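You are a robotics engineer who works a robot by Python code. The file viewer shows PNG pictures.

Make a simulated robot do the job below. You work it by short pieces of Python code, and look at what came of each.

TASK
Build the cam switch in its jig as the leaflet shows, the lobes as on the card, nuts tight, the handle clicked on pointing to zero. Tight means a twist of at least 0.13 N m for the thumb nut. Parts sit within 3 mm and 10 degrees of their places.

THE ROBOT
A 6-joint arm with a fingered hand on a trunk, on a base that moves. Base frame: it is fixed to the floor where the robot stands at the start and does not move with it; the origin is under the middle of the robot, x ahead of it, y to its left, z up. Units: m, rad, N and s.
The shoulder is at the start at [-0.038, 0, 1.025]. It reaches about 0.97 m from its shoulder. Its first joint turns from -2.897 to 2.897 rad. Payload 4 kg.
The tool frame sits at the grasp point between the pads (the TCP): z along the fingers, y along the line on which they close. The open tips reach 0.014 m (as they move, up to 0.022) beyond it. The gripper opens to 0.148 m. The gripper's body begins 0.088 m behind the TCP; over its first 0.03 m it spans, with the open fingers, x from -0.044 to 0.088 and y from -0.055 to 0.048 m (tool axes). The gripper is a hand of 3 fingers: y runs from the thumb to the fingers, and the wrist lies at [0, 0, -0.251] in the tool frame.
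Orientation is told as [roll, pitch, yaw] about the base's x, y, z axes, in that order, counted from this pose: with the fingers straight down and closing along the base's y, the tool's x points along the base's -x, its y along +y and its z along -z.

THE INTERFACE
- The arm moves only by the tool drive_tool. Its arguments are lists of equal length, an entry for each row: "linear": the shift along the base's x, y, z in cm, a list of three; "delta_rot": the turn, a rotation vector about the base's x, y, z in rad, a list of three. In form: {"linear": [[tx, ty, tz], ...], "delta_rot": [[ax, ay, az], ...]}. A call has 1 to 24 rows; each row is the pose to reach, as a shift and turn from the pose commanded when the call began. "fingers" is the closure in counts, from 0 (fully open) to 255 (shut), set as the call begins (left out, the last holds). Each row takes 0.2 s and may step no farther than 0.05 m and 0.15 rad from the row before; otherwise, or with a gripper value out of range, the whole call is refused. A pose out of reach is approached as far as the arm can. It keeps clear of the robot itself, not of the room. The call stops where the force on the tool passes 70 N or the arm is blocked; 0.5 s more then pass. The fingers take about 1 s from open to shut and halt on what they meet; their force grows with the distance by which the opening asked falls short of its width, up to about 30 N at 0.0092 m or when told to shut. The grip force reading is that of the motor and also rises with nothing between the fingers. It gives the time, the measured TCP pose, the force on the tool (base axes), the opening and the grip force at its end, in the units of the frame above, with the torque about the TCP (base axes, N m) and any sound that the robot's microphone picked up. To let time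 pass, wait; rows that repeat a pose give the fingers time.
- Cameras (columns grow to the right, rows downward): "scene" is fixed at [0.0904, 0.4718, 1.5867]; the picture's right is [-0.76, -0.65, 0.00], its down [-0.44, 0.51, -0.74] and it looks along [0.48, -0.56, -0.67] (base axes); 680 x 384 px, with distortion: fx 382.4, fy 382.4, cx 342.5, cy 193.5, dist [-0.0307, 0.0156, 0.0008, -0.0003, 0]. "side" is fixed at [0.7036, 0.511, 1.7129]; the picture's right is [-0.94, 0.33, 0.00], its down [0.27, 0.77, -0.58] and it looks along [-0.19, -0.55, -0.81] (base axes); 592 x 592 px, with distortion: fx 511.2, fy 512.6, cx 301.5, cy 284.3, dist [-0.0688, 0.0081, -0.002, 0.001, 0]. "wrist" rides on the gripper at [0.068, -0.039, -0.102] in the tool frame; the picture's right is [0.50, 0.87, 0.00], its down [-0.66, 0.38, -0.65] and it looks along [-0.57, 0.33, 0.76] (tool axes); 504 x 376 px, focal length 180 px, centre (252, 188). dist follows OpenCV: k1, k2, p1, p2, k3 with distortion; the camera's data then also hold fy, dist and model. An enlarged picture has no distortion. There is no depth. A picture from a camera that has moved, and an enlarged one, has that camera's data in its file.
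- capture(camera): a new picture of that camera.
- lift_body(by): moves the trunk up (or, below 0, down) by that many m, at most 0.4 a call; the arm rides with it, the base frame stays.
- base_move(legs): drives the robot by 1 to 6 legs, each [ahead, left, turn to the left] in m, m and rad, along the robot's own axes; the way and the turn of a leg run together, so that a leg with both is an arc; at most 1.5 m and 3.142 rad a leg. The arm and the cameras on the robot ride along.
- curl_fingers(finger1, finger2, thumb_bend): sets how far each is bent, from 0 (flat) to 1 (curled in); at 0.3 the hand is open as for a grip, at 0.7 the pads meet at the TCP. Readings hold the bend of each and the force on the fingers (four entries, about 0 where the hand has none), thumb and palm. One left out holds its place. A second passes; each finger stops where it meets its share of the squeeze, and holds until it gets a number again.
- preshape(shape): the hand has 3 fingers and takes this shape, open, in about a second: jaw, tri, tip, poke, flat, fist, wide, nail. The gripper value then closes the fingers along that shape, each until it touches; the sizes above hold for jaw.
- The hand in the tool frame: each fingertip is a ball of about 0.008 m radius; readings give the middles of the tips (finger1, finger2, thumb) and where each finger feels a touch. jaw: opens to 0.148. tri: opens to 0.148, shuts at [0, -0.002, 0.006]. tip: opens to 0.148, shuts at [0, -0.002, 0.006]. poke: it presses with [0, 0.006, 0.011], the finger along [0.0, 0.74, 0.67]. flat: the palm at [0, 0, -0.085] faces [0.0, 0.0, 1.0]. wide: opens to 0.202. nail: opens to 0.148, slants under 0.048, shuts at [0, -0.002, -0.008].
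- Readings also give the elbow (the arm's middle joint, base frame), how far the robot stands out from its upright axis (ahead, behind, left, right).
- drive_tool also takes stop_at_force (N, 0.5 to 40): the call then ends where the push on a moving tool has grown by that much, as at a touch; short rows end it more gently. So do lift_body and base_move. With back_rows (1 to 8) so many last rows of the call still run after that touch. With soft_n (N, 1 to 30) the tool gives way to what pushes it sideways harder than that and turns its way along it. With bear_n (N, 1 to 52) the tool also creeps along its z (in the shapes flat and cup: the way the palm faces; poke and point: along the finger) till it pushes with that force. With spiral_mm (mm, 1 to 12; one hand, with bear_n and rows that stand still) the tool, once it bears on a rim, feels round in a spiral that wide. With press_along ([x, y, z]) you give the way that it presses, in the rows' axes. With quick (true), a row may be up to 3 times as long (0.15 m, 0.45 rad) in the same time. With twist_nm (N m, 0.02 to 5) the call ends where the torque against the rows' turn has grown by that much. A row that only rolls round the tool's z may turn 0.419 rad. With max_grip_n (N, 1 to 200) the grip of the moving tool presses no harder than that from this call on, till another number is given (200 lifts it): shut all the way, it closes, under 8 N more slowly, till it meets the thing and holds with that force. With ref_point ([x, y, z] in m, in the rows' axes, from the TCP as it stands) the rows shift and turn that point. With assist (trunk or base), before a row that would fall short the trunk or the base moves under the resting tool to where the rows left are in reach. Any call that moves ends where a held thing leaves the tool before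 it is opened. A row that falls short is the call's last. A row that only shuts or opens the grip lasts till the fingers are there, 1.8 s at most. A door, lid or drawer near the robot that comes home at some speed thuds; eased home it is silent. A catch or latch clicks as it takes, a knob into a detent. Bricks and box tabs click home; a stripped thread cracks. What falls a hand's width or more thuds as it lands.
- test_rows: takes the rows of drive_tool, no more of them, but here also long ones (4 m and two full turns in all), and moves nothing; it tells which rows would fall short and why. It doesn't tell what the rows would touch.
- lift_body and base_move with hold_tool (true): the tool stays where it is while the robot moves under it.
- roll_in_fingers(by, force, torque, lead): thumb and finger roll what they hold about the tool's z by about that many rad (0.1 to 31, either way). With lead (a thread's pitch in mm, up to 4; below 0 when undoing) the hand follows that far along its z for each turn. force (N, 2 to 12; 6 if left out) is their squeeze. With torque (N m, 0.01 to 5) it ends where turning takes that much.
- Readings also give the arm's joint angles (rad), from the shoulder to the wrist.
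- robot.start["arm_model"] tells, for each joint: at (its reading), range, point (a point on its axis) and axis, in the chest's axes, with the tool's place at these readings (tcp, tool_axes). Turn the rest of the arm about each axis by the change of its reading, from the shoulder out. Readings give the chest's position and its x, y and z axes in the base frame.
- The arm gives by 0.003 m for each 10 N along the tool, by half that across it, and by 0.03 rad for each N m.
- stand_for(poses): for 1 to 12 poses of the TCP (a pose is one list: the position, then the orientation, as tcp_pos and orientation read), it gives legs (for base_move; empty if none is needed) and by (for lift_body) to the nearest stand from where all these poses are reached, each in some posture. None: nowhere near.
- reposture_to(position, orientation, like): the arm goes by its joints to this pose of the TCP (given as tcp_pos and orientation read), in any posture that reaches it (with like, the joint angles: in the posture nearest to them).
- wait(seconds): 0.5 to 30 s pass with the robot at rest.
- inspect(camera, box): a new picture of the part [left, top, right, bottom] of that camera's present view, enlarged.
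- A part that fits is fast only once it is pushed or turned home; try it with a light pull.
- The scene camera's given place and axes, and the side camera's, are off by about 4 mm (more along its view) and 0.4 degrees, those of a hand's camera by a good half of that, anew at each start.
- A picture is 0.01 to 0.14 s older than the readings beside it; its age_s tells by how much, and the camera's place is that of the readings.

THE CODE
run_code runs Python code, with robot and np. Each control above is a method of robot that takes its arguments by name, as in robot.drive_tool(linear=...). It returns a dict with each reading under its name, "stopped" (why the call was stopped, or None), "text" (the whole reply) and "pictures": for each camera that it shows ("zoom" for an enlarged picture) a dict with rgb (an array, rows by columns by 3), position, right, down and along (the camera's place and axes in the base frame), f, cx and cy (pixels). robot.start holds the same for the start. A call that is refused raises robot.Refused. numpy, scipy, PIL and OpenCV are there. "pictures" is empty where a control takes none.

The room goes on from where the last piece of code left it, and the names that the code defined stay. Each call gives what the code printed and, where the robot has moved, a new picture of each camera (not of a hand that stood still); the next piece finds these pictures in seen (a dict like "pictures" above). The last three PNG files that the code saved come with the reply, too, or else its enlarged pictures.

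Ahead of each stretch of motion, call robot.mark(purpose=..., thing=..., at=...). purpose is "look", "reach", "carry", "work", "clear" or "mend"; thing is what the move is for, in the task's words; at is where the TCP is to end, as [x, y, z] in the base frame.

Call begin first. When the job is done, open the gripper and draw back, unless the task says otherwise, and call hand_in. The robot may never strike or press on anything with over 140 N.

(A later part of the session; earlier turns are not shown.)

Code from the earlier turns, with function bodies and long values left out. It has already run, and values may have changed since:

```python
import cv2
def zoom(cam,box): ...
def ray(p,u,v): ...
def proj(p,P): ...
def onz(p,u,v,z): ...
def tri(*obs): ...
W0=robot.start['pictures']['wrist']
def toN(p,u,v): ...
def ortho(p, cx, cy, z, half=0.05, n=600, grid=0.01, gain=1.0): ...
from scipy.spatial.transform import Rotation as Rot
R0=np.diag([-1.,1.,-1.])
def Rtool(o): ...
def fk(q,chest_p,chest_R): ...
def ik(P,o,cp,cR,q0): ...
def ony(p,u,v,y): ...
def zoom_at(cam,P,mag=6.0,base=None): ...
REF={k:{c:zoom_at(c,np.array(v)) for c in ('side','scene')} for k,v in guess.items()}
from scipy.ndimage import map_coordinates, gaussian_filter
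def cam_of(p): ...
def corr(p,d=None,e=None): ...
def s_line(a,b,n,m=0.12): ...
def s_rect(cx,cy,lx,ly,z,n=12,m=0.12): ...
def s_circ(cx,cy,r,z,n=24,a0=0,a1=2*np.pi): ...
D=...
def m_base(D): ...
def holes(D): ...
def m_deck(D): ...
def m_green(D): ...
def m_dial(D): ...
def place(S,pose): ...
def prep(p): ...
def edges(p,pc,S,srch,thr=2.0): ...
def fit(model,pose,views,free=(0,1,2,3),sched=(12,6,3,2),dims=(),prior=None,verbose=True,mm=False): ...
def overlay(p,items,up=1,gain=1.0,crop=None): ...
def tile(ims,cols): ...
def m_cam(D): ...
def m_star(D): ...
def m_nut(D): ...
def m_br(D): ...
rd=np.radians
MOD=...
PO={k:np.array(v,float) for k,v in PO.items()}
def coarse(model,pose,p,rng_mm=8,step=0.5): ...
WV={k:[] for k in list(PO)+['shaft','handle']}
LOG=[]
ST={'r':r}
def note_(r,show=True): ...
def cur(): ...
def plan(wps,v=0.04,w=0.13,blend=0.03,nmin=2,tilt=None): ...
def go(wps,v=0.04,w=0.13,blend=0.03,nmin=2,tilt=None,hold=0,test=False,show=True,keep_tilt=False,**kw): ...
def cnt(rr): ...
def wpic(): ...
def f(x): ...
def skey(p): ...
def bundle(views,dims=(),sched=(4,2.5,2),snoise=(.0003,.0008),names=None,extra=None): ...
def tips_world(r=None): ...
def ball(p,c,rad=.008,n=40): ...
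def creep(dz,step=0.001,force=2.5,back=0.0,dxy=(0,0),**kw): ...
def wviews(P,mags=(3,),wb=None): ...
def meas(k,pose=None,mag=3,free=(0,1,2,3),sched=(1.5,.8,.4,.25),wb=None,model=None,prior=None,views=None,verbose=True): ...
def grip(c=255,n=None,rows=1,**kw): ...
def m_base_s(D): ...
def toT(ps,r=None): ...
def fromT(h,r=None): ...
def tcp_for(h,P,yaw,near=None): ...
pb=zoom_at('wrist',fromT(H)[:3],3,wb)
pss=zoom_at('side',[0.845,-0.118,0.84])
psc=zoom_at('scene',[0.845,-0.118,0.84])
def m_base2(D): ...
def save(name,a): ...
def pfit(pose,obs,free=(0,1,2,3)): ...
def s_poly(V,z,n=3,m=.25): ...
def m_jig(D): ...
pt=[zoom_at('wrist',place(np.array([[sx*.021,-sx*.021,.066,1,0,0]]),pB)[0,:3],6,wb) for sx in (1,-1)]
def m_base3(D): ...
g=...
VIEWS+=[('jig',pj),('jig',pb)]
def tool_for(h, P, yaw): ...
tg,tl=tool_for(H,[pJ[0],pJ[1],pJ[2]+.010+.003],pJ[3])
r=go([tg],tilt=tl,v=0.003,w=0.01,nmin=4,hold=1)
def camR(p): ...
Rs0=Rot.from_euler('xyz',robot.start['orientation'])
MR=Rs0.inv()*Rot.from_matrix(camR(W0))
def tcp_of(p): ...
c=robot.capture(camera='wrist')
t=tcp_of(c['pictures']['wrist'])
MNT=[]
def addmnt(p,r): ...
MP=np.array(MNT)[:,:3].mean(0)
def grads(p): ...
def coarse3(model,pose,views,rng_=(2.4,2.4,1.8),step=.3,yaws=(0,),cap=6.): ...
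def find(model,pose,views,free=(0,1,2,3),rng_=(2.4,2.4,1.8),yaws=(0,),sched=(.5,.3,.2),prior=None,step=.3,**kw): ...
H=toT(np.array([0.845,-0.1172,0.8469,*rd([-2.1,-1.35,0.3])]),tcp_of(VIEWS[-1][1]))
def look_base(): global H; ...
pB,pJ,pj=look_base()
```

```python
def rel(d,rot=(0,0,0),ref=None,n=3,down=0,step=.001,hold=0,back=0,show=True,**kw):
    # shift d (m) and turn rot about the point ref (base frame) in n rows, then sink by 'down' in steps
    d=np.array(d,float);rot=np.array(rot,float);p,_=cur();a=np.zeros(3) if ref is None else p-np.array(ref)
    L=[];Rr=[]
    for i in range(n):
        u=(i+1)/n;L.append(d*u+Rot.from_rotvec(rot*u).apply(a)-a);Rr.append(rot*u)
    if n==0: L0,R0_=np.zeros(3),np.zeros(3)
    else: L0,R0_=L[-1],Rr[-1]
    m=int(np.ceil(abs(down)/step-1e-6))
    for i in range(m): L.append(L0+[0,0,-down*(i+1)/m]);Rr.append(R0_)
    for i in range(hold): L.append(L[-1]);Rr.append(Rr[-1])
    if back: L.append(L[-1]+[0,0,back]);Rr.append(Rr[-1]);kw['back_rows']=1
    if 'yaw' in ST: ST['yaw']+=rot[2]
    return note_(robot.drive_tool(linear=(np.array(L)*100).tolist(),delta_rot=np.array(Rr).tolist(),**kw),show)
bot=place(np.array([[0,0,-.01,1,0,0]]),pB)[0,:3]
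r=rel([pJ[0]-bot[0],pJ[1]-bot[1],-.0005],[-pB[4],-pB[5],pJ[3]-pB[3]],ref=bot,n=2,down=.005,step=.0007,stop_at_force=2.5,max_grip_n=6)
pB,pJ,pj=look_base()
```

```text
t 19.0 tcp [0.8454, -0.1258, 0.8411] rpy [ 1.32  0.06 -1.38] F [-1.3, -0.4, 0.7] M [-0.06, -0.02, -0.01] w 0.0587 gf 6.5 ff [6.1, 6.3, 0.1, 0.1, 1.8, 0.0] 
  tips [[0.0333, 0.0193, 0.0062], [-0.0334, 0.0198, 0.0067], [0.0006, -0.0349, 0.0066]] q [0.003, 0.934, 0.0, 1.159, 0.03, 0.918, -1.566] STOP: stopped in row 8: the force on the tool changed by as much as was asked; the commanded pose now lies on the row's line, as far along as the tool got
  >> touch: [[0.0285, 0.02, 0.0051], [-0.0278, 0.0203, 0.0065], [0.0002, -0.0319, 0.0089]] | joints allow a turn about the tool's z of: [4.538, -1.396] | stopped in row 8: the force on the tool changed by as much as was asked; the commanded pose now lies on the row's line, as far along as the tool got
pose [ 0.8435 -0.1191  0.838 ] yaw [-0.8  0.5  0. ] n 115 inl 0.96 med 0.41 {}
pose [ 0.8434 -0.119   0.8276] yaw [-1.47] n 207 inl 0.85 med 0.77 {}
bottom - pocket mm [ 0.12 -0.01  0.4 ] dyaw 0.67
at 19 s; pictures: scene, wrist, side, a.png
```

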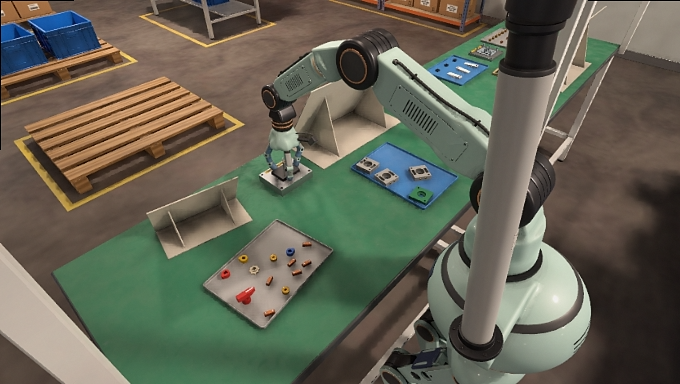

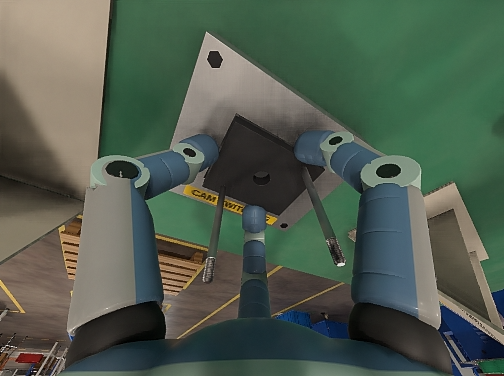

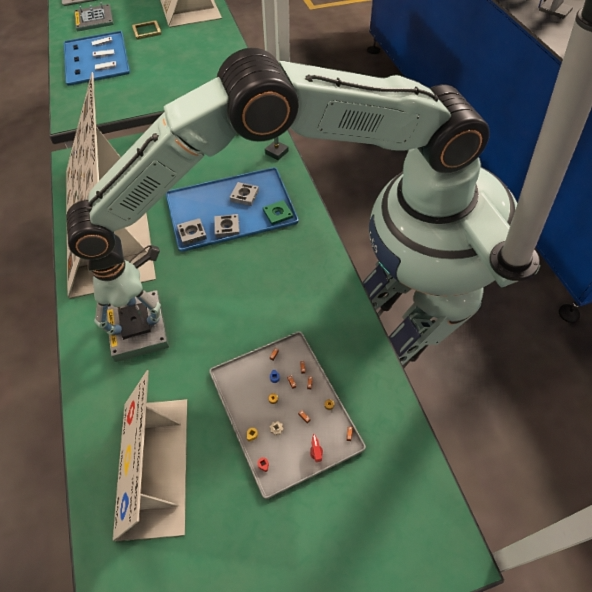

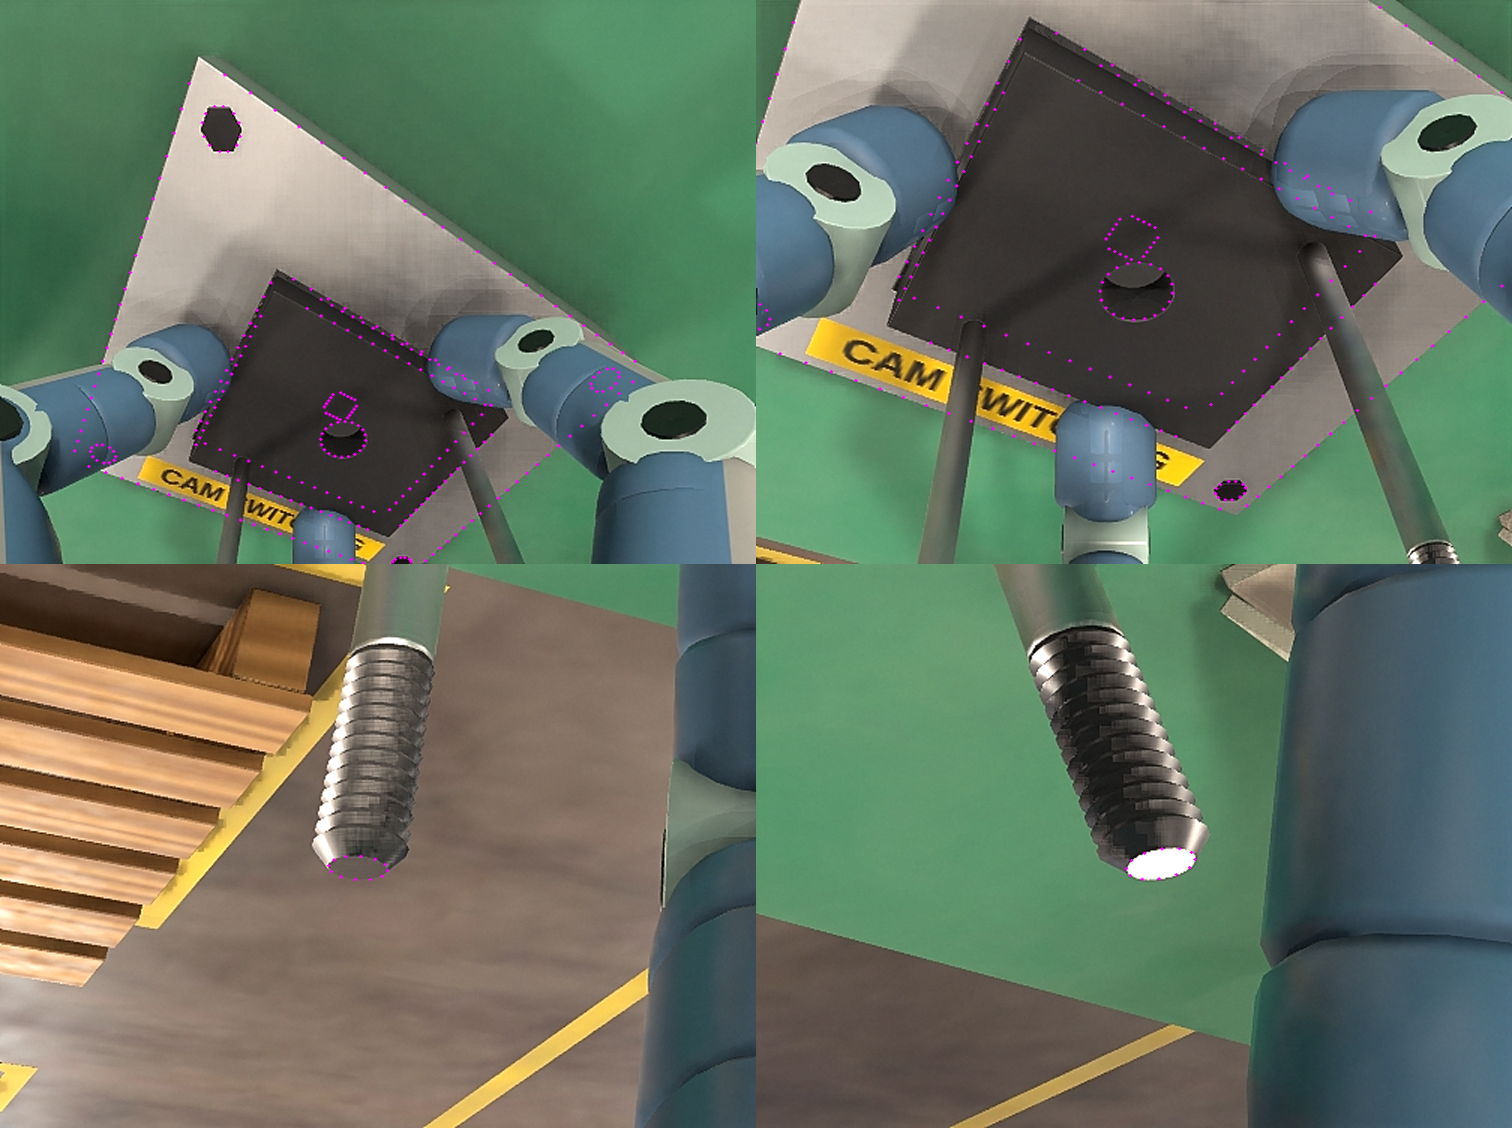

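```python
bot=place(np.array([[0,0,-.01,1,0,0]]),pB)[0,:3]
r=rel([0,0,0],[0,0,rd(-.6)],ref=bot,n=1,hold=2,max_grip_n=2)
r=grip(cnt(0.045))
wb=wpic();pj=zoom('wrist',[130,10,420,226]);pss=zoom_at('side',[0.845,-0.118,0.84])
save('a.png',tile([cv2.resize(pj['rgb'],None,fx=1.6,fy=1.6),pss['rgb']],2))
```

```text
t 20.2 tcp [0.8453, -0.1256, 0.841] rpy [ 1.38  0.11 -1.83] F [-0.5, 1.5, 0.1] M [0.0, 0.01, 0.01] w 0.06 gf 2.6 ff [2.1, 1.8, 0.0, 0.0, 0.4, 0.1] 
  tips [[0.0341, 0.0178, 0.0056], [-0.0339, 0.0184, 0.0056], [-0.0006, -0.0352, 0.0046]] q [0.003, 0.934, 0.0, 1.159, 0.03, 0.916, -1.557] STOP: stopped in row 3: the held thing left the tool; the commanded pose is now the measured one
  >> mean force: [0.15, -0.29, -0.1] | touch: [[0.0281, 0.0183, 0.0057], [-0.028, 0.0189, 0.0061], [-0.0006, -0.0382, 0.0145]] | joints allow a turn about the tool's z of: [4.538, -1.396] | stopped in row 3: the held thing left the tool; the commanded pose is now the measured one
t 21.3 tcp [0.8454, -0.1259, 0.8411] rpy [ 1.38  0.11 -1.95] F [-0.5, 0.6, 0.4] M [0.02, 0.03, 0.02] w 0.0743 gf 0.1 ff [0.0, 0.0, 0.0, 0.1, 0.0, 0.0] 
  tips [[0.0385, 0.0228, 0.0063], [-0.0392, 0.0218, 0.0062], [-0.0005, -0.0448, 0.006]] q [0.003, 0.934, 0.0, 1.159, 0.03, 0.918, -1.557] STOP: None
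  >> mean force: [-0.02, 0.28, -0.16] | joints allow a turn about the tool's z of: [4.538, -1.396]
at 21 s; pictures: scene, wrist, side, a.png
```

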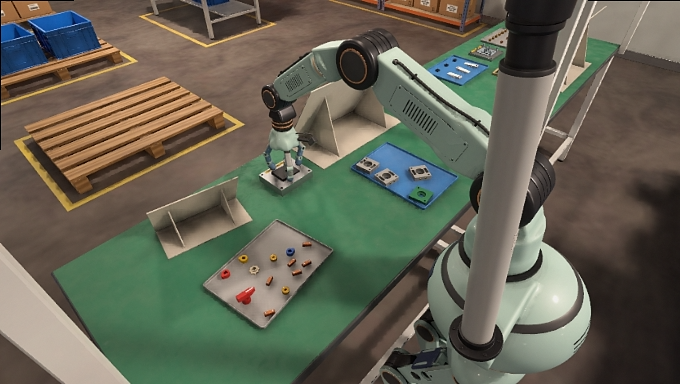

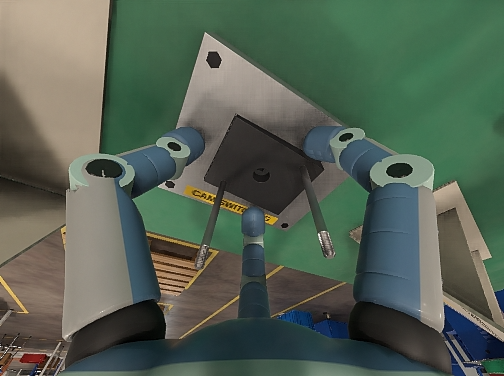

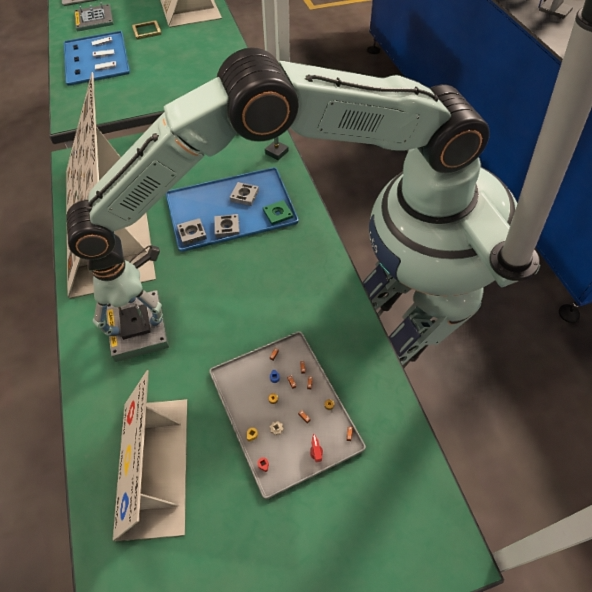

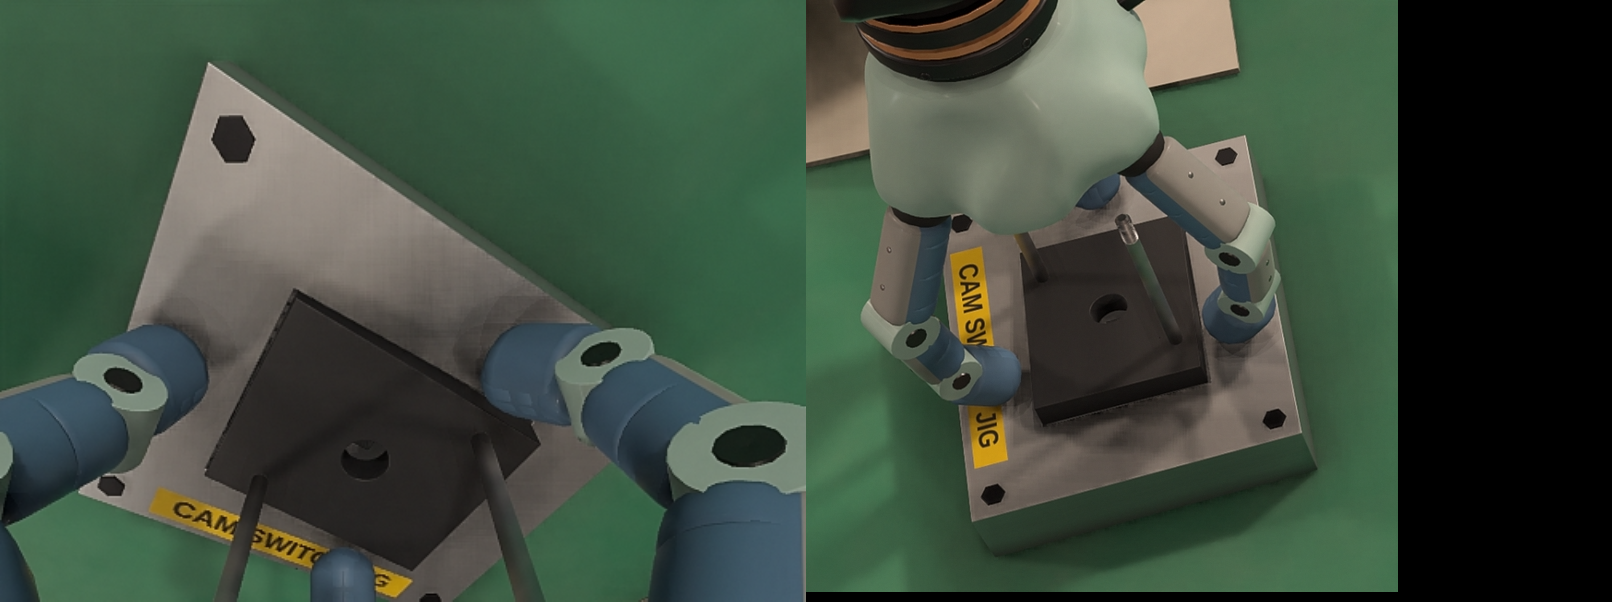

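```python
pb=zoom_at('wrist',pB[:3]+[0,0,-.004],2.8,wb)
pt=[zoom('wrist',[u-42,v-31,u+42,v+31.6]) for u,v in ((199,255),(328,243))]
save('a.png',tile([cv2.resize(p['rgb'],None,fx=1.5,fy=1.5) for p in [pb]+pt],2))
```

```text
at 21 s; pictures: a.png
```

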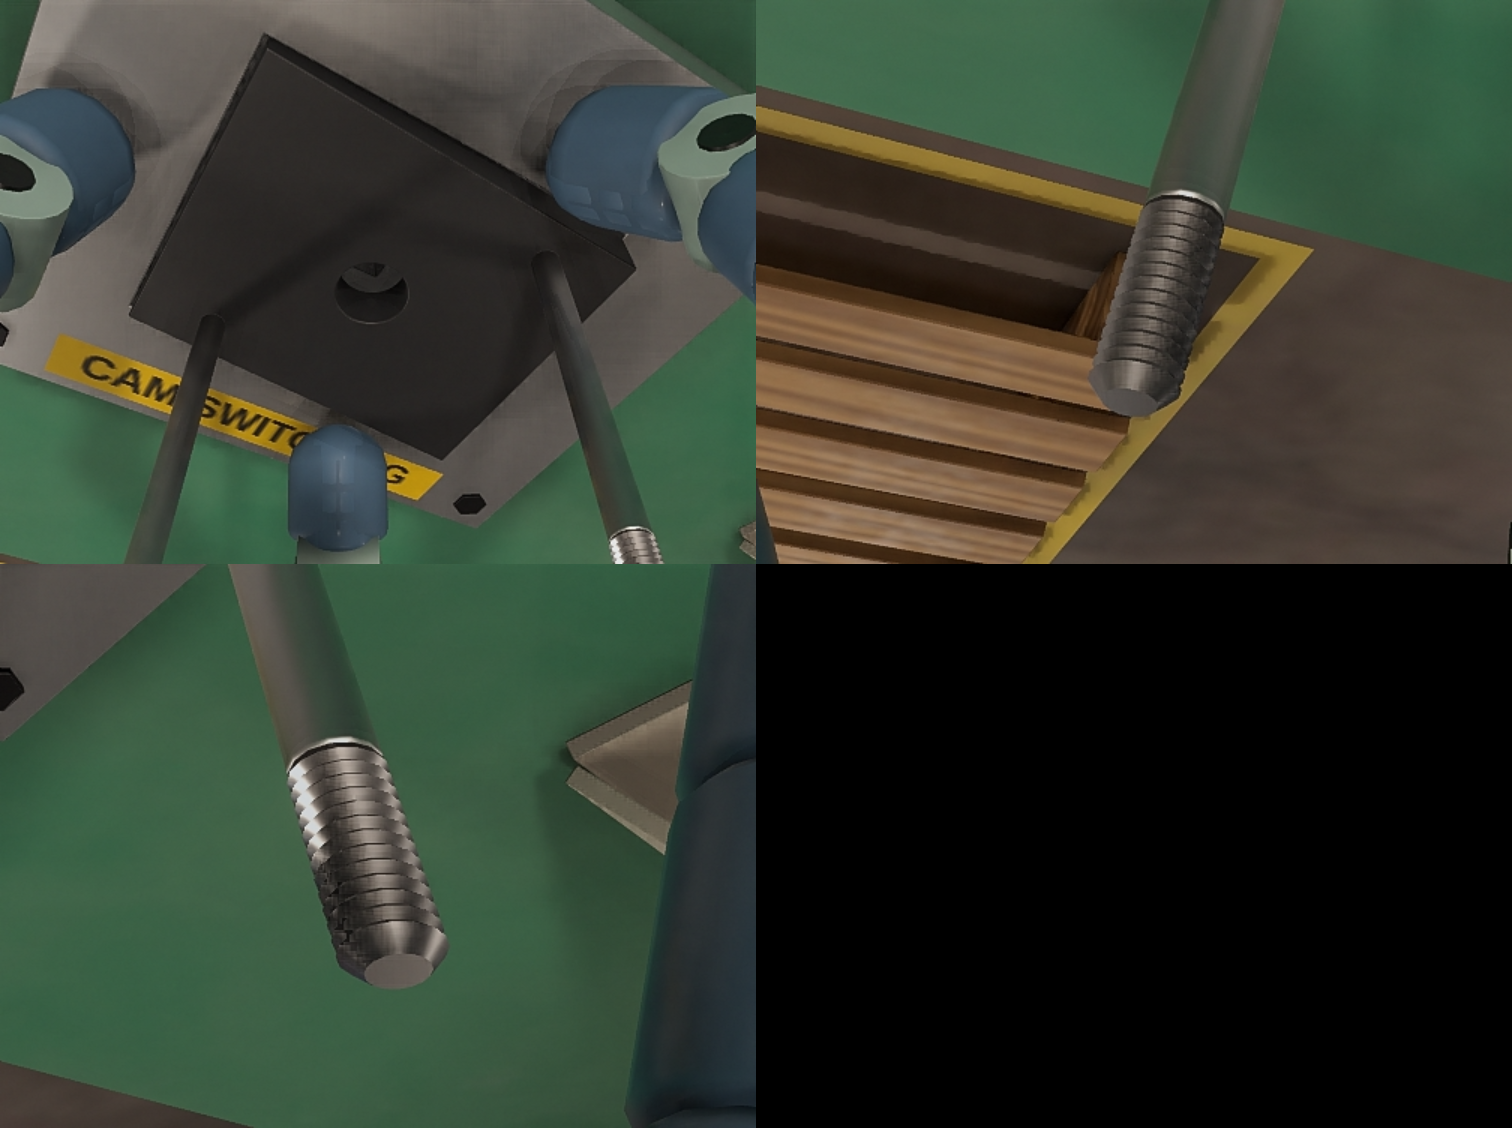

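```python
a=lambda u,v:(u/1.5,v/1.5)
g=pfit(pB,[(pb,[-.028,-.035,0],a(269,48)),(pb,[-.028,.035,0],a(637,267)),(pb,[.028,.035,0],a(442,460)),(pb,[.028,-.035,0],a(130,315)),(pt[0],[.021,-.021,.068],a(1133-756,403)),(pt[1],[-.021,.021,.068],a(398,971-564))],free=range(6))
pB=fit(m_base_s,g,[pb]+pt,free=range(6),sched=(3,2));pJ=find(m_jig,PO['jig']+[-.001,-.001,0,0],[pj,pb])
C=place(np.array([[sx*.028,sy*.035,-.01,1,0,0] for sx in(1,-1) for sy in (1,-1)]),pB)[:,:3]
print((Rot.from_euler('z',-pJ[3]).apply(C-pJ[:3])*1e3).round(2))
```

```text
pfit [ 0.8456 -0.1197  0.8342] [-2.07  4.76 -0.19] [-1.1 -0.6  0.4  1.1  0.4 -0.  -0.8  0.5  0.3 -0.5  0.1  0.2]
pose [ 0.8458 -0.1196  0.8343] yaw [-2.16  4.78 -0.3 ] n 105 inl 0.9 med 0.39 {}
pose [ 0.8456 -0.1196  0.8276] yaw [-1.52] n 231 inl 0.84 med 0.66 {}
[[ 28.62  35.35  -0.3 ]
 [ 27.85 -34.4   -6.14]
 [-27.37  35.98  -0.41]
 [-28.15 -33.77  -6.25]]
at 21 s; pictures: none, as the robot has not moved
```

```python
robot.mark(purpose='mend',thing='base plate, one end on the rim of the pocket',at=[0.8454,-0.127,0.841])
r=note_(robot.curl_fingers(finger1=0.58,finger2=0.58))
r=rel([0,-.0013,0],n=2,hold=1,max_grip_n=3)
r=grip(cnt(0.047))
def look_seated():
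    wb=wpic();pj=zoom('wrist',[130,10,420,226]);j=find(m_jig,PO['jig']+[-.0005,-.001,0,0],[pj]);g=j+[0,0,.004,0]
    pb=zoom_at('wrist',g[:3],2.8,wb);pt=[zoom_at('wrist',place(np.array([[sx*.021,-sx*.021,.068,1,0,0]]),g)[0,:3],6,wb) for sx in (1,-1)]
    b=find(m_base_s,np.r_[g,0,0],[pb]+pt,free=range(6),rng_=(1,1,1),step=.2,sched=(.5,.4,.25,.15));print('base-jig',((b-np.r_[j,0,0])[:3]*1e3).round(2))
    save('a.png',tile([overlay(p,[place(m_base_s(D),b),place(m_jig(D),j)],1.5,1.5) for p in [pj,pb]+pt],2));return b,j,pj
pB,pJ,pj=look_seated()
```

```text
t 22.6 tcp [0.8454, -0.1258, 0.8411] rpy [ 1.38  0.11 -1.95] F [0.7, 0.3, -0.4] M [0.01, -0.01, -0.01] w 0.0603 gf 0.1 ff [0.0, 0.2, 0.1, 0.1, 0.1, 0.0] 
  tips [[0.0358, 0.0209, 0.0056], [-0.0359, 0.0199, 0.0058], [-0.0005, -0.0448, 0.006]] q [0.003, 0.934, 0.0, 1.159, 0.03, 0.918, -1.557] STOP: None
  >> mean force: [-0.17, 0.05, -0.2]
t 23.7 tcp [0.8442, -0.1268, 0.8416] rpy [ 1.38  0.11 -1.95] F [1.3, 0.1, 0.9] M [0.04, -0.03, -0.03] w 0.056 gf 0.7 ff [0.5, 0.8, 0.1, 0.0, 0.1, 0.1] 
  tips [[0.0315, 0.0175, 0.0062], [-0.0322, 0.0177, 0.0066], [-0.0005, -0.0448, 0.006]] q [0.005, 0.934, 0.0, 1.159, 0.03, 0.916, -1.559] STOP: None
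  >> touch: [[0.0285, 0.0178, 0.0127], [-0.0279, 0.0181, 0.0121], -] | joints allow a turn about the tool's z of: [4.538, -1.396]
t 24.7 tcp [0.8441, -0.1269, 0.8413] rpy [ 1.38  0.11 -1.95] F [0.2, 0.5, 0.0] M [0.01, -0.05, 0.03] w 0.077 gf 0.1 ff [0.0, 0.0, 0.1, 0.0, 0.0, 0.0] 
  tips [[0.0401, 0.0232, 0.0062], [-0.04, 0.0227, 0.0062], [-0.0004, -0.0473, 0.0053]] q [0.005, 0.934, 0.0, 1.159, 0.03, 0.916, -1.559] STOP: None
  >> mean force: [0.0, -0.03, 0.39] | joints allow a turn about the tool's z of: [4.538, -1.396]
pose [ 0.8438 -0.1183  0.8271] yaw [-1.44] n 145 inl 0.9 med 0.62 {}
pose [ 0.8435 -0.1187  0.831 ] yaw [-1.5   0.09 -0.04] n 104 inl 0.98 med 0.3 {}
base-jig [-0.3  -0.41  3.94]
at 25 s; pictures: scene, wrist, side, a.png
```

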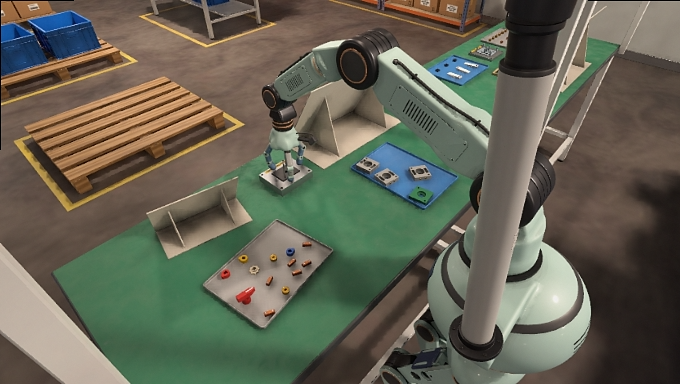

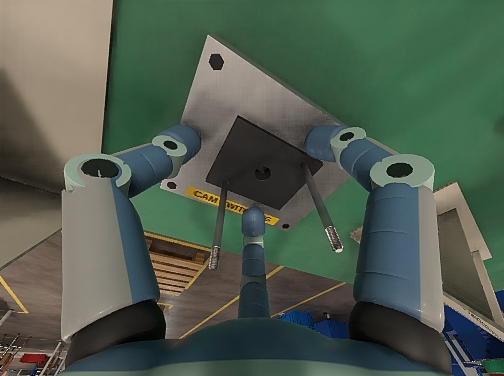

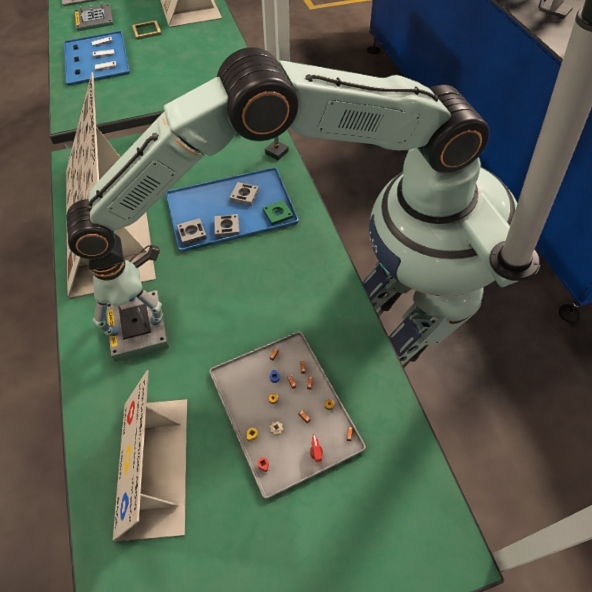

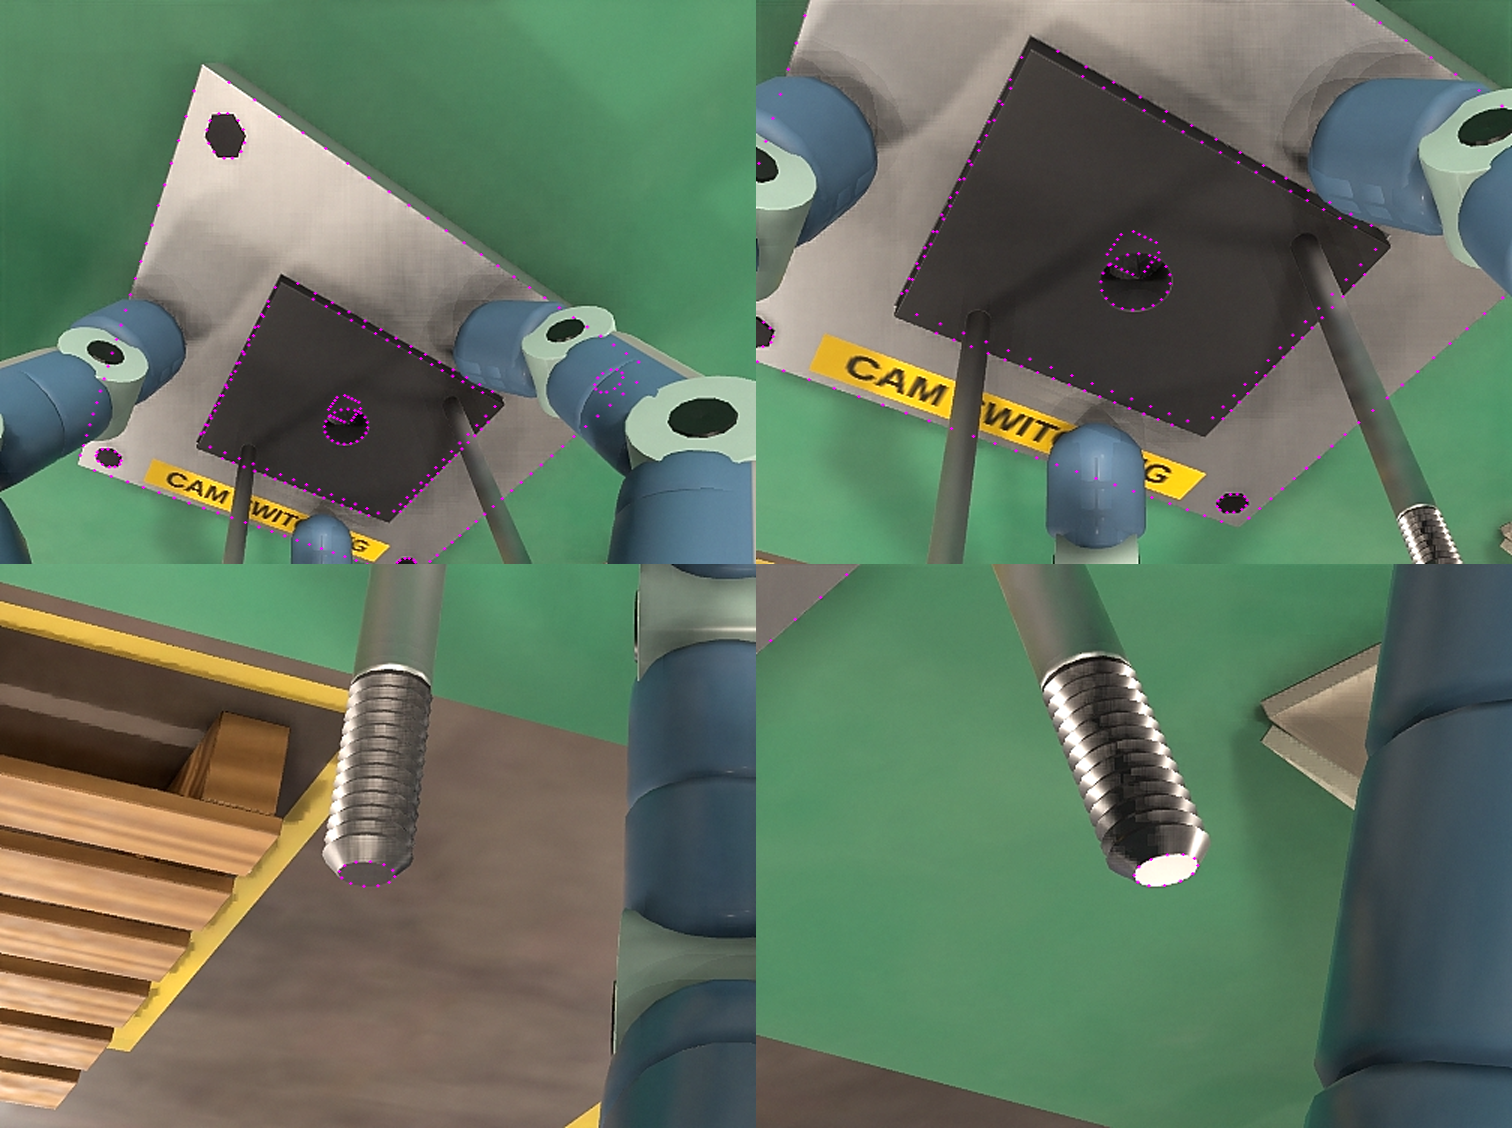

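```python
VIEWS.append(('jig',pj))
a_,b_=REF['shaft']['side'],REF['shaft']['scene']
save('a.png',tile([cv2.resize(a_['rgb'][100:500,180:420],None,fx=3,fy=3,interpolation=cv2.INTER_CUBIC)*1.0,cv2.resize(b_['rgb'][40:340,220:460],None,fx=4,fy=4,interpolation=cv2.INTER_CUBIC)*1.0],2))
```

```text
at 25 s; pictures: a.png
```

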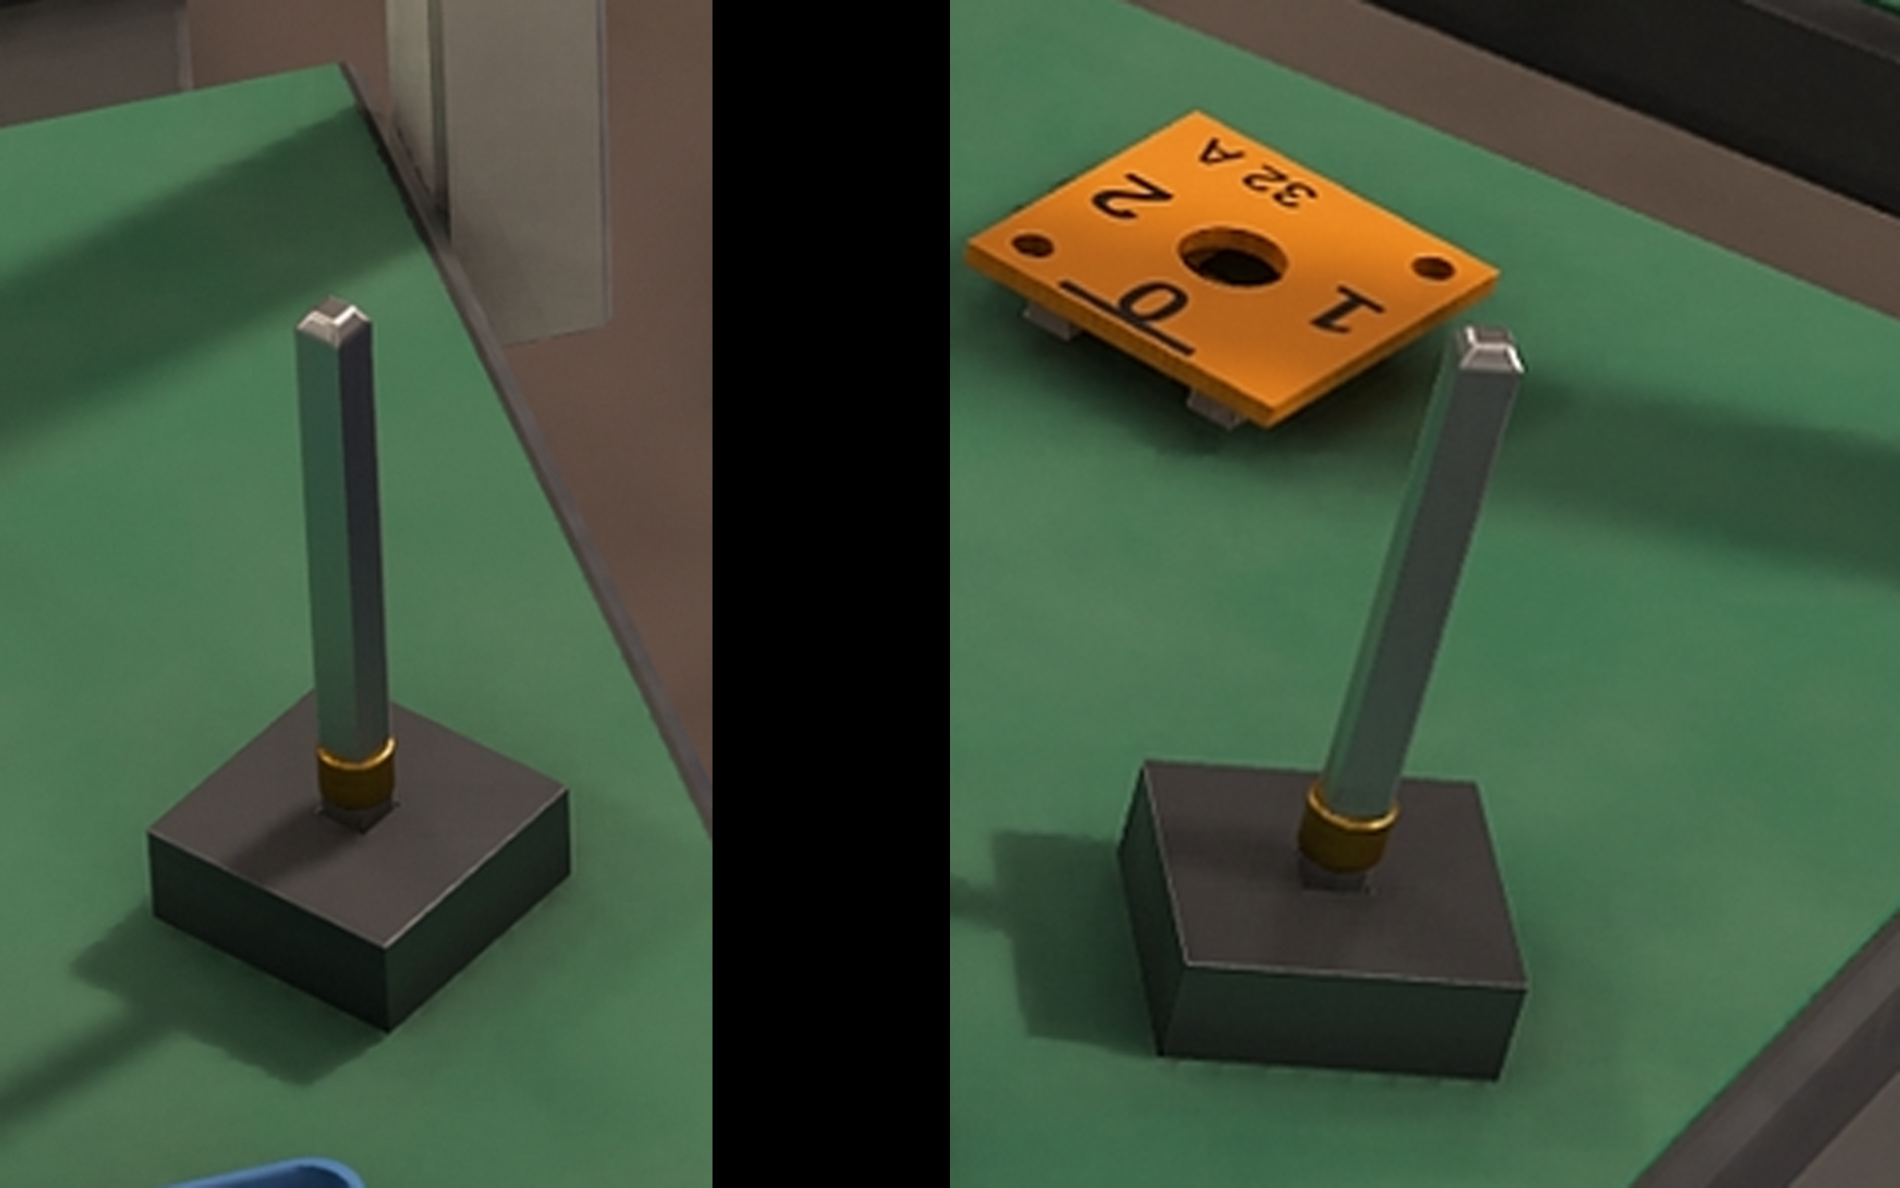

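```python
fs=lambda u,v:(u/.9896/3+180,v/.9896/3+100);fc=lambda u,v:((u/.9896-960)/4+220,v/.9896/4+40)
Q={}
for k,(s_,c_) in {'hx':((148,832),(1145,762)),'hy':((387,946),(1186,963)),'hmx':((569,789),(1526,987)),'hyb':((388,1031),(1158,1055)),'top':((334,306),(1487,334)),'coltop':((356,745),(1351,803)),'colbot':((358,788),(1341,849))}.items():
    X,e=tri((corr(a_),*fs(*s_)),(corr(b_),*fc(*c_)));Q[k]=X;print(k,X.round(4),np.round(e,4))
print(np.degrees(np.arctan2(*(Q['hx']-Q['hy'])[1::-1])),np.degrees(np.arctan2(*(Q['hy']-Q['hmx'])[1::-1])),np.linalg.norm(Q['hx']-Q['hy']),(Q['hx']+Q['hmx'])/2)
cp=np.array(ST['r']['chest position']);cR=np.array(ST['r']['chest axes']).T
for yw in (-40,-130,50):
    print(yw,ik(np.array([0.4037,-0.5466,0.895]),[0,0,rd(yw)],cp,cR,[1.1,0.5,0,2,0.1,0.6,-rd(yw)-1.57-1.1]))
```

```text
hx [ 0.4356 -0.5531  0.8179] [0. 0.]
hy [ 0.4097 -0.5146  0.8189] [0.0002 0.0002]
hmx [ 0.3723 -0.5404  0.8186] [0. 0.]
hyb [ 0.4101 -0.5151  0.8022] [0.0002 0.0002]
top [ 0.4041 -0.5454  0.9096] [0.0003 0.0003]
coltop [ 0.404  -0.5462  0.8309] [0.0001 0.0001]
colbot [ 0.4038 -0.547   0.8223] [0. 0.]
-56.032150715656655 34.58233924940507 0.04638056667218371 [ 0.40395862 -0.54676773  0.81821533]
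-40 (array([ 1.13231606,  0.53741855,  0.        ,  1.96585541,  0.21716009,
        0.59239893, -2.17904323]), np.float64(1.0051981403642406e-10))
-130 (array([ 1.13246429,  0.53736552,  0.        ,  1.96600344,  0.21718189,
        0.5922699 , -0.60842333]), np.float64(1.0276311554966588e-10))
50 (array([ 1.13222819,  0.53728979,  0.        ,  1.96610207,  0.21709342,
        0.59228243, -3.74971133]), np.float64(1.0160286996724298e-10))
at 25 s; pictures: none, as the robot has not moved
```

```python
robot.mark(purpose='clear',thing='base plate',at=[0.844,-0.125,0.935])
p,o=cur()
r=go([[p[0],p[1]+.002,0.925,o[2]]],v=0.035)
robot.mark(purpose='reach',thing='shaft',at=[0.404,-0.546,0.935])
ys=rd(34.3-90)
r=go([[p[0]-.02,p[1],0.95,o[2]],[0.66,-0.18,0.97,rd(-15)],[0.404,-0.546,0.97,ys],[0.404,-0.546,0.935,ys]],v=0.045,blend=[.02,.1,.03],fingers=cnt(0.024))
wb=wpic();ph=zoom_at('wrist',[0.404,-0.5468,0.85],3,wb);ptp=zoom_at('wrist',[0.404,-0.546,0.9],6,wb)
```

```text
t 25.9 tcp [0.8446, -0.1255, 0.9248] rpy [-0.17  0.   -1.89] F [0.1, 0.0, 0.5] M [0.0, -0.01, -0.01] w 0.0774 gf 0.2 ff [0.1, 0.0, 0.0, 0.1, 0.1, 0.0] 
  tips [[0.0401, 0.0232, 0.0062], [-0.04, 0.0227, 0.0062], [-0.0004, -0.0473, 0.0053]] q [-0.007, 0.803, 0.0, 1.159, -0.003, 1.047, -1.527] STOP: None
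  >> joints allow a turn about the tool's z of: [4.538, -1.396]
t 29.9 tcp [0.4039, -0.5436, 0.9354] rpy [  0.06  -0.06 -55.75] F [0.2, -0.9, 0.2] M [0.0, 0.01, -0.01] w 0.0337 gf 0.0 ff [0.0, 0.0, 0.1, 0.0, 0.0, 0.0] 
  tips [[0.0197, 0.0126, 0.0059], [-0.0216, 0.0113, 0.0057], [-0.0003, -0.0243, 0.0052]] q [1.14, 0.452, 0.0, 1.962, 0.192, 0.681, -1.881] STOP: None
  >> joints allow a turn about the tool's z of: [4.887, -1.047]
at 30 s; pictures: scene, wrist, side, 205_zoom.png, 206_zoom.png
```

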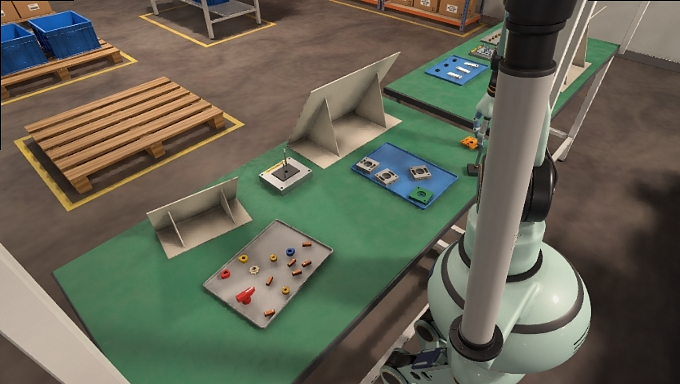

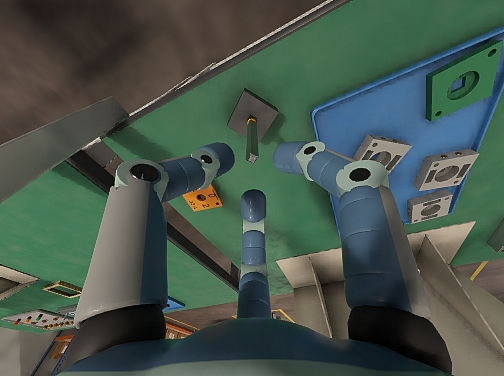

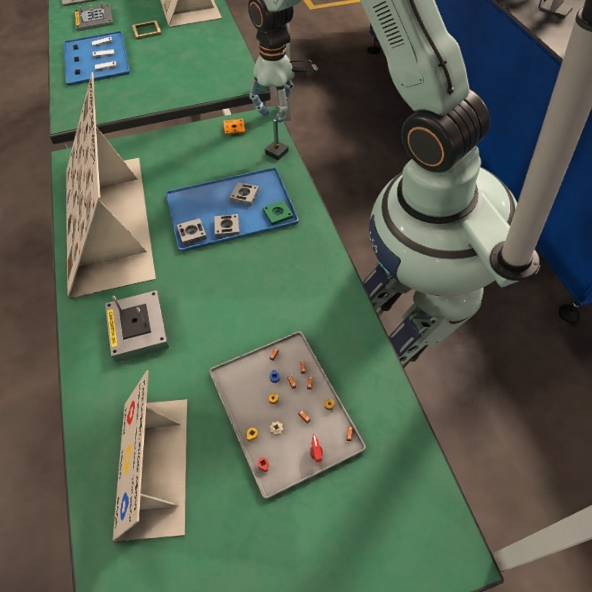

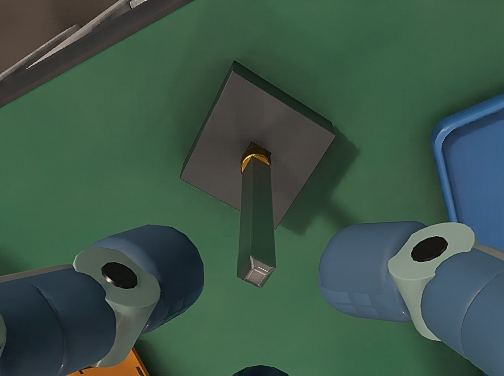

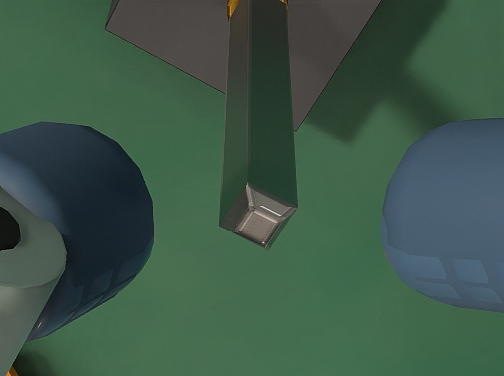

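```python
addmnt(wb,ST['r'])
D.update(hw=.046,st=.0048,sc=.0025,sw=.008,colr=.0058,colz=.0785)
def m_holder(D): return s_rect(0,0,D['hw'],D['hw'],0,16,.05)
MOD['holder']=m_holder;PO['holder']=np.array([.404,-.5468,.8183,rd(34.3)])
ims=[]
for k,m in (('holder',6),('green',3.5),('deckC',5),('deckB',5),('deckA',6),('dial',6)):
    p=zoom_at('wrist',PO[k][:3],m,wb);ps=find(MOD[k],PO[k],[p],rng_=(3,3,2),step=.5,sched=(.8,.5,.4));print('   ',k,((ps-PO[k])[:3]*1e3).round(2));VIEWS.append((k,p));ims.append(overlay(p,[place(MOD[k](D),ps)],gain=1.3))
VIEWS+=[('holder',a_),('holder',b_)]
save('a.png',tile(ims,3))
```

```text
pose [ 0.4056 -0.5463  0.8167] yaw [34.4] n 58 inl 0.93 med 0.45 {}
    holder [ 1.57  0.54 -1.57]
pose [ 0.4721 -0.3252  0.8162] yaw [6.31] n 120 inl 1.0 med 0.39 {}
    green [0.76 0.55 0.99]
pose [ 0.5318 -0.4106  0.8214] yaw [54.24] n 112 inl 0.98 med 0.42 {}
    deckC [0.53 0.7  1.07]
pose [ 0.5995 -0.3219  0.8214] yaw [78.13] n 168 inl 1.0 med 0.43 {}
    deckB [0.24 0.42 1.08]
pose [ 0.6823 -0.3315  0.8214] yaw [2.3] n 168 inl 1.0 med 0.55 {}
    deckA [0.06 0.46 1.1 ]
pose [ 0.487  -0.6809  0.8153] yaw [-99.84] n 84 inl 0.96 med 0.31 {}
    dial [0.16 2.01 1.96]
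at 30 s; pictures: a.png
```

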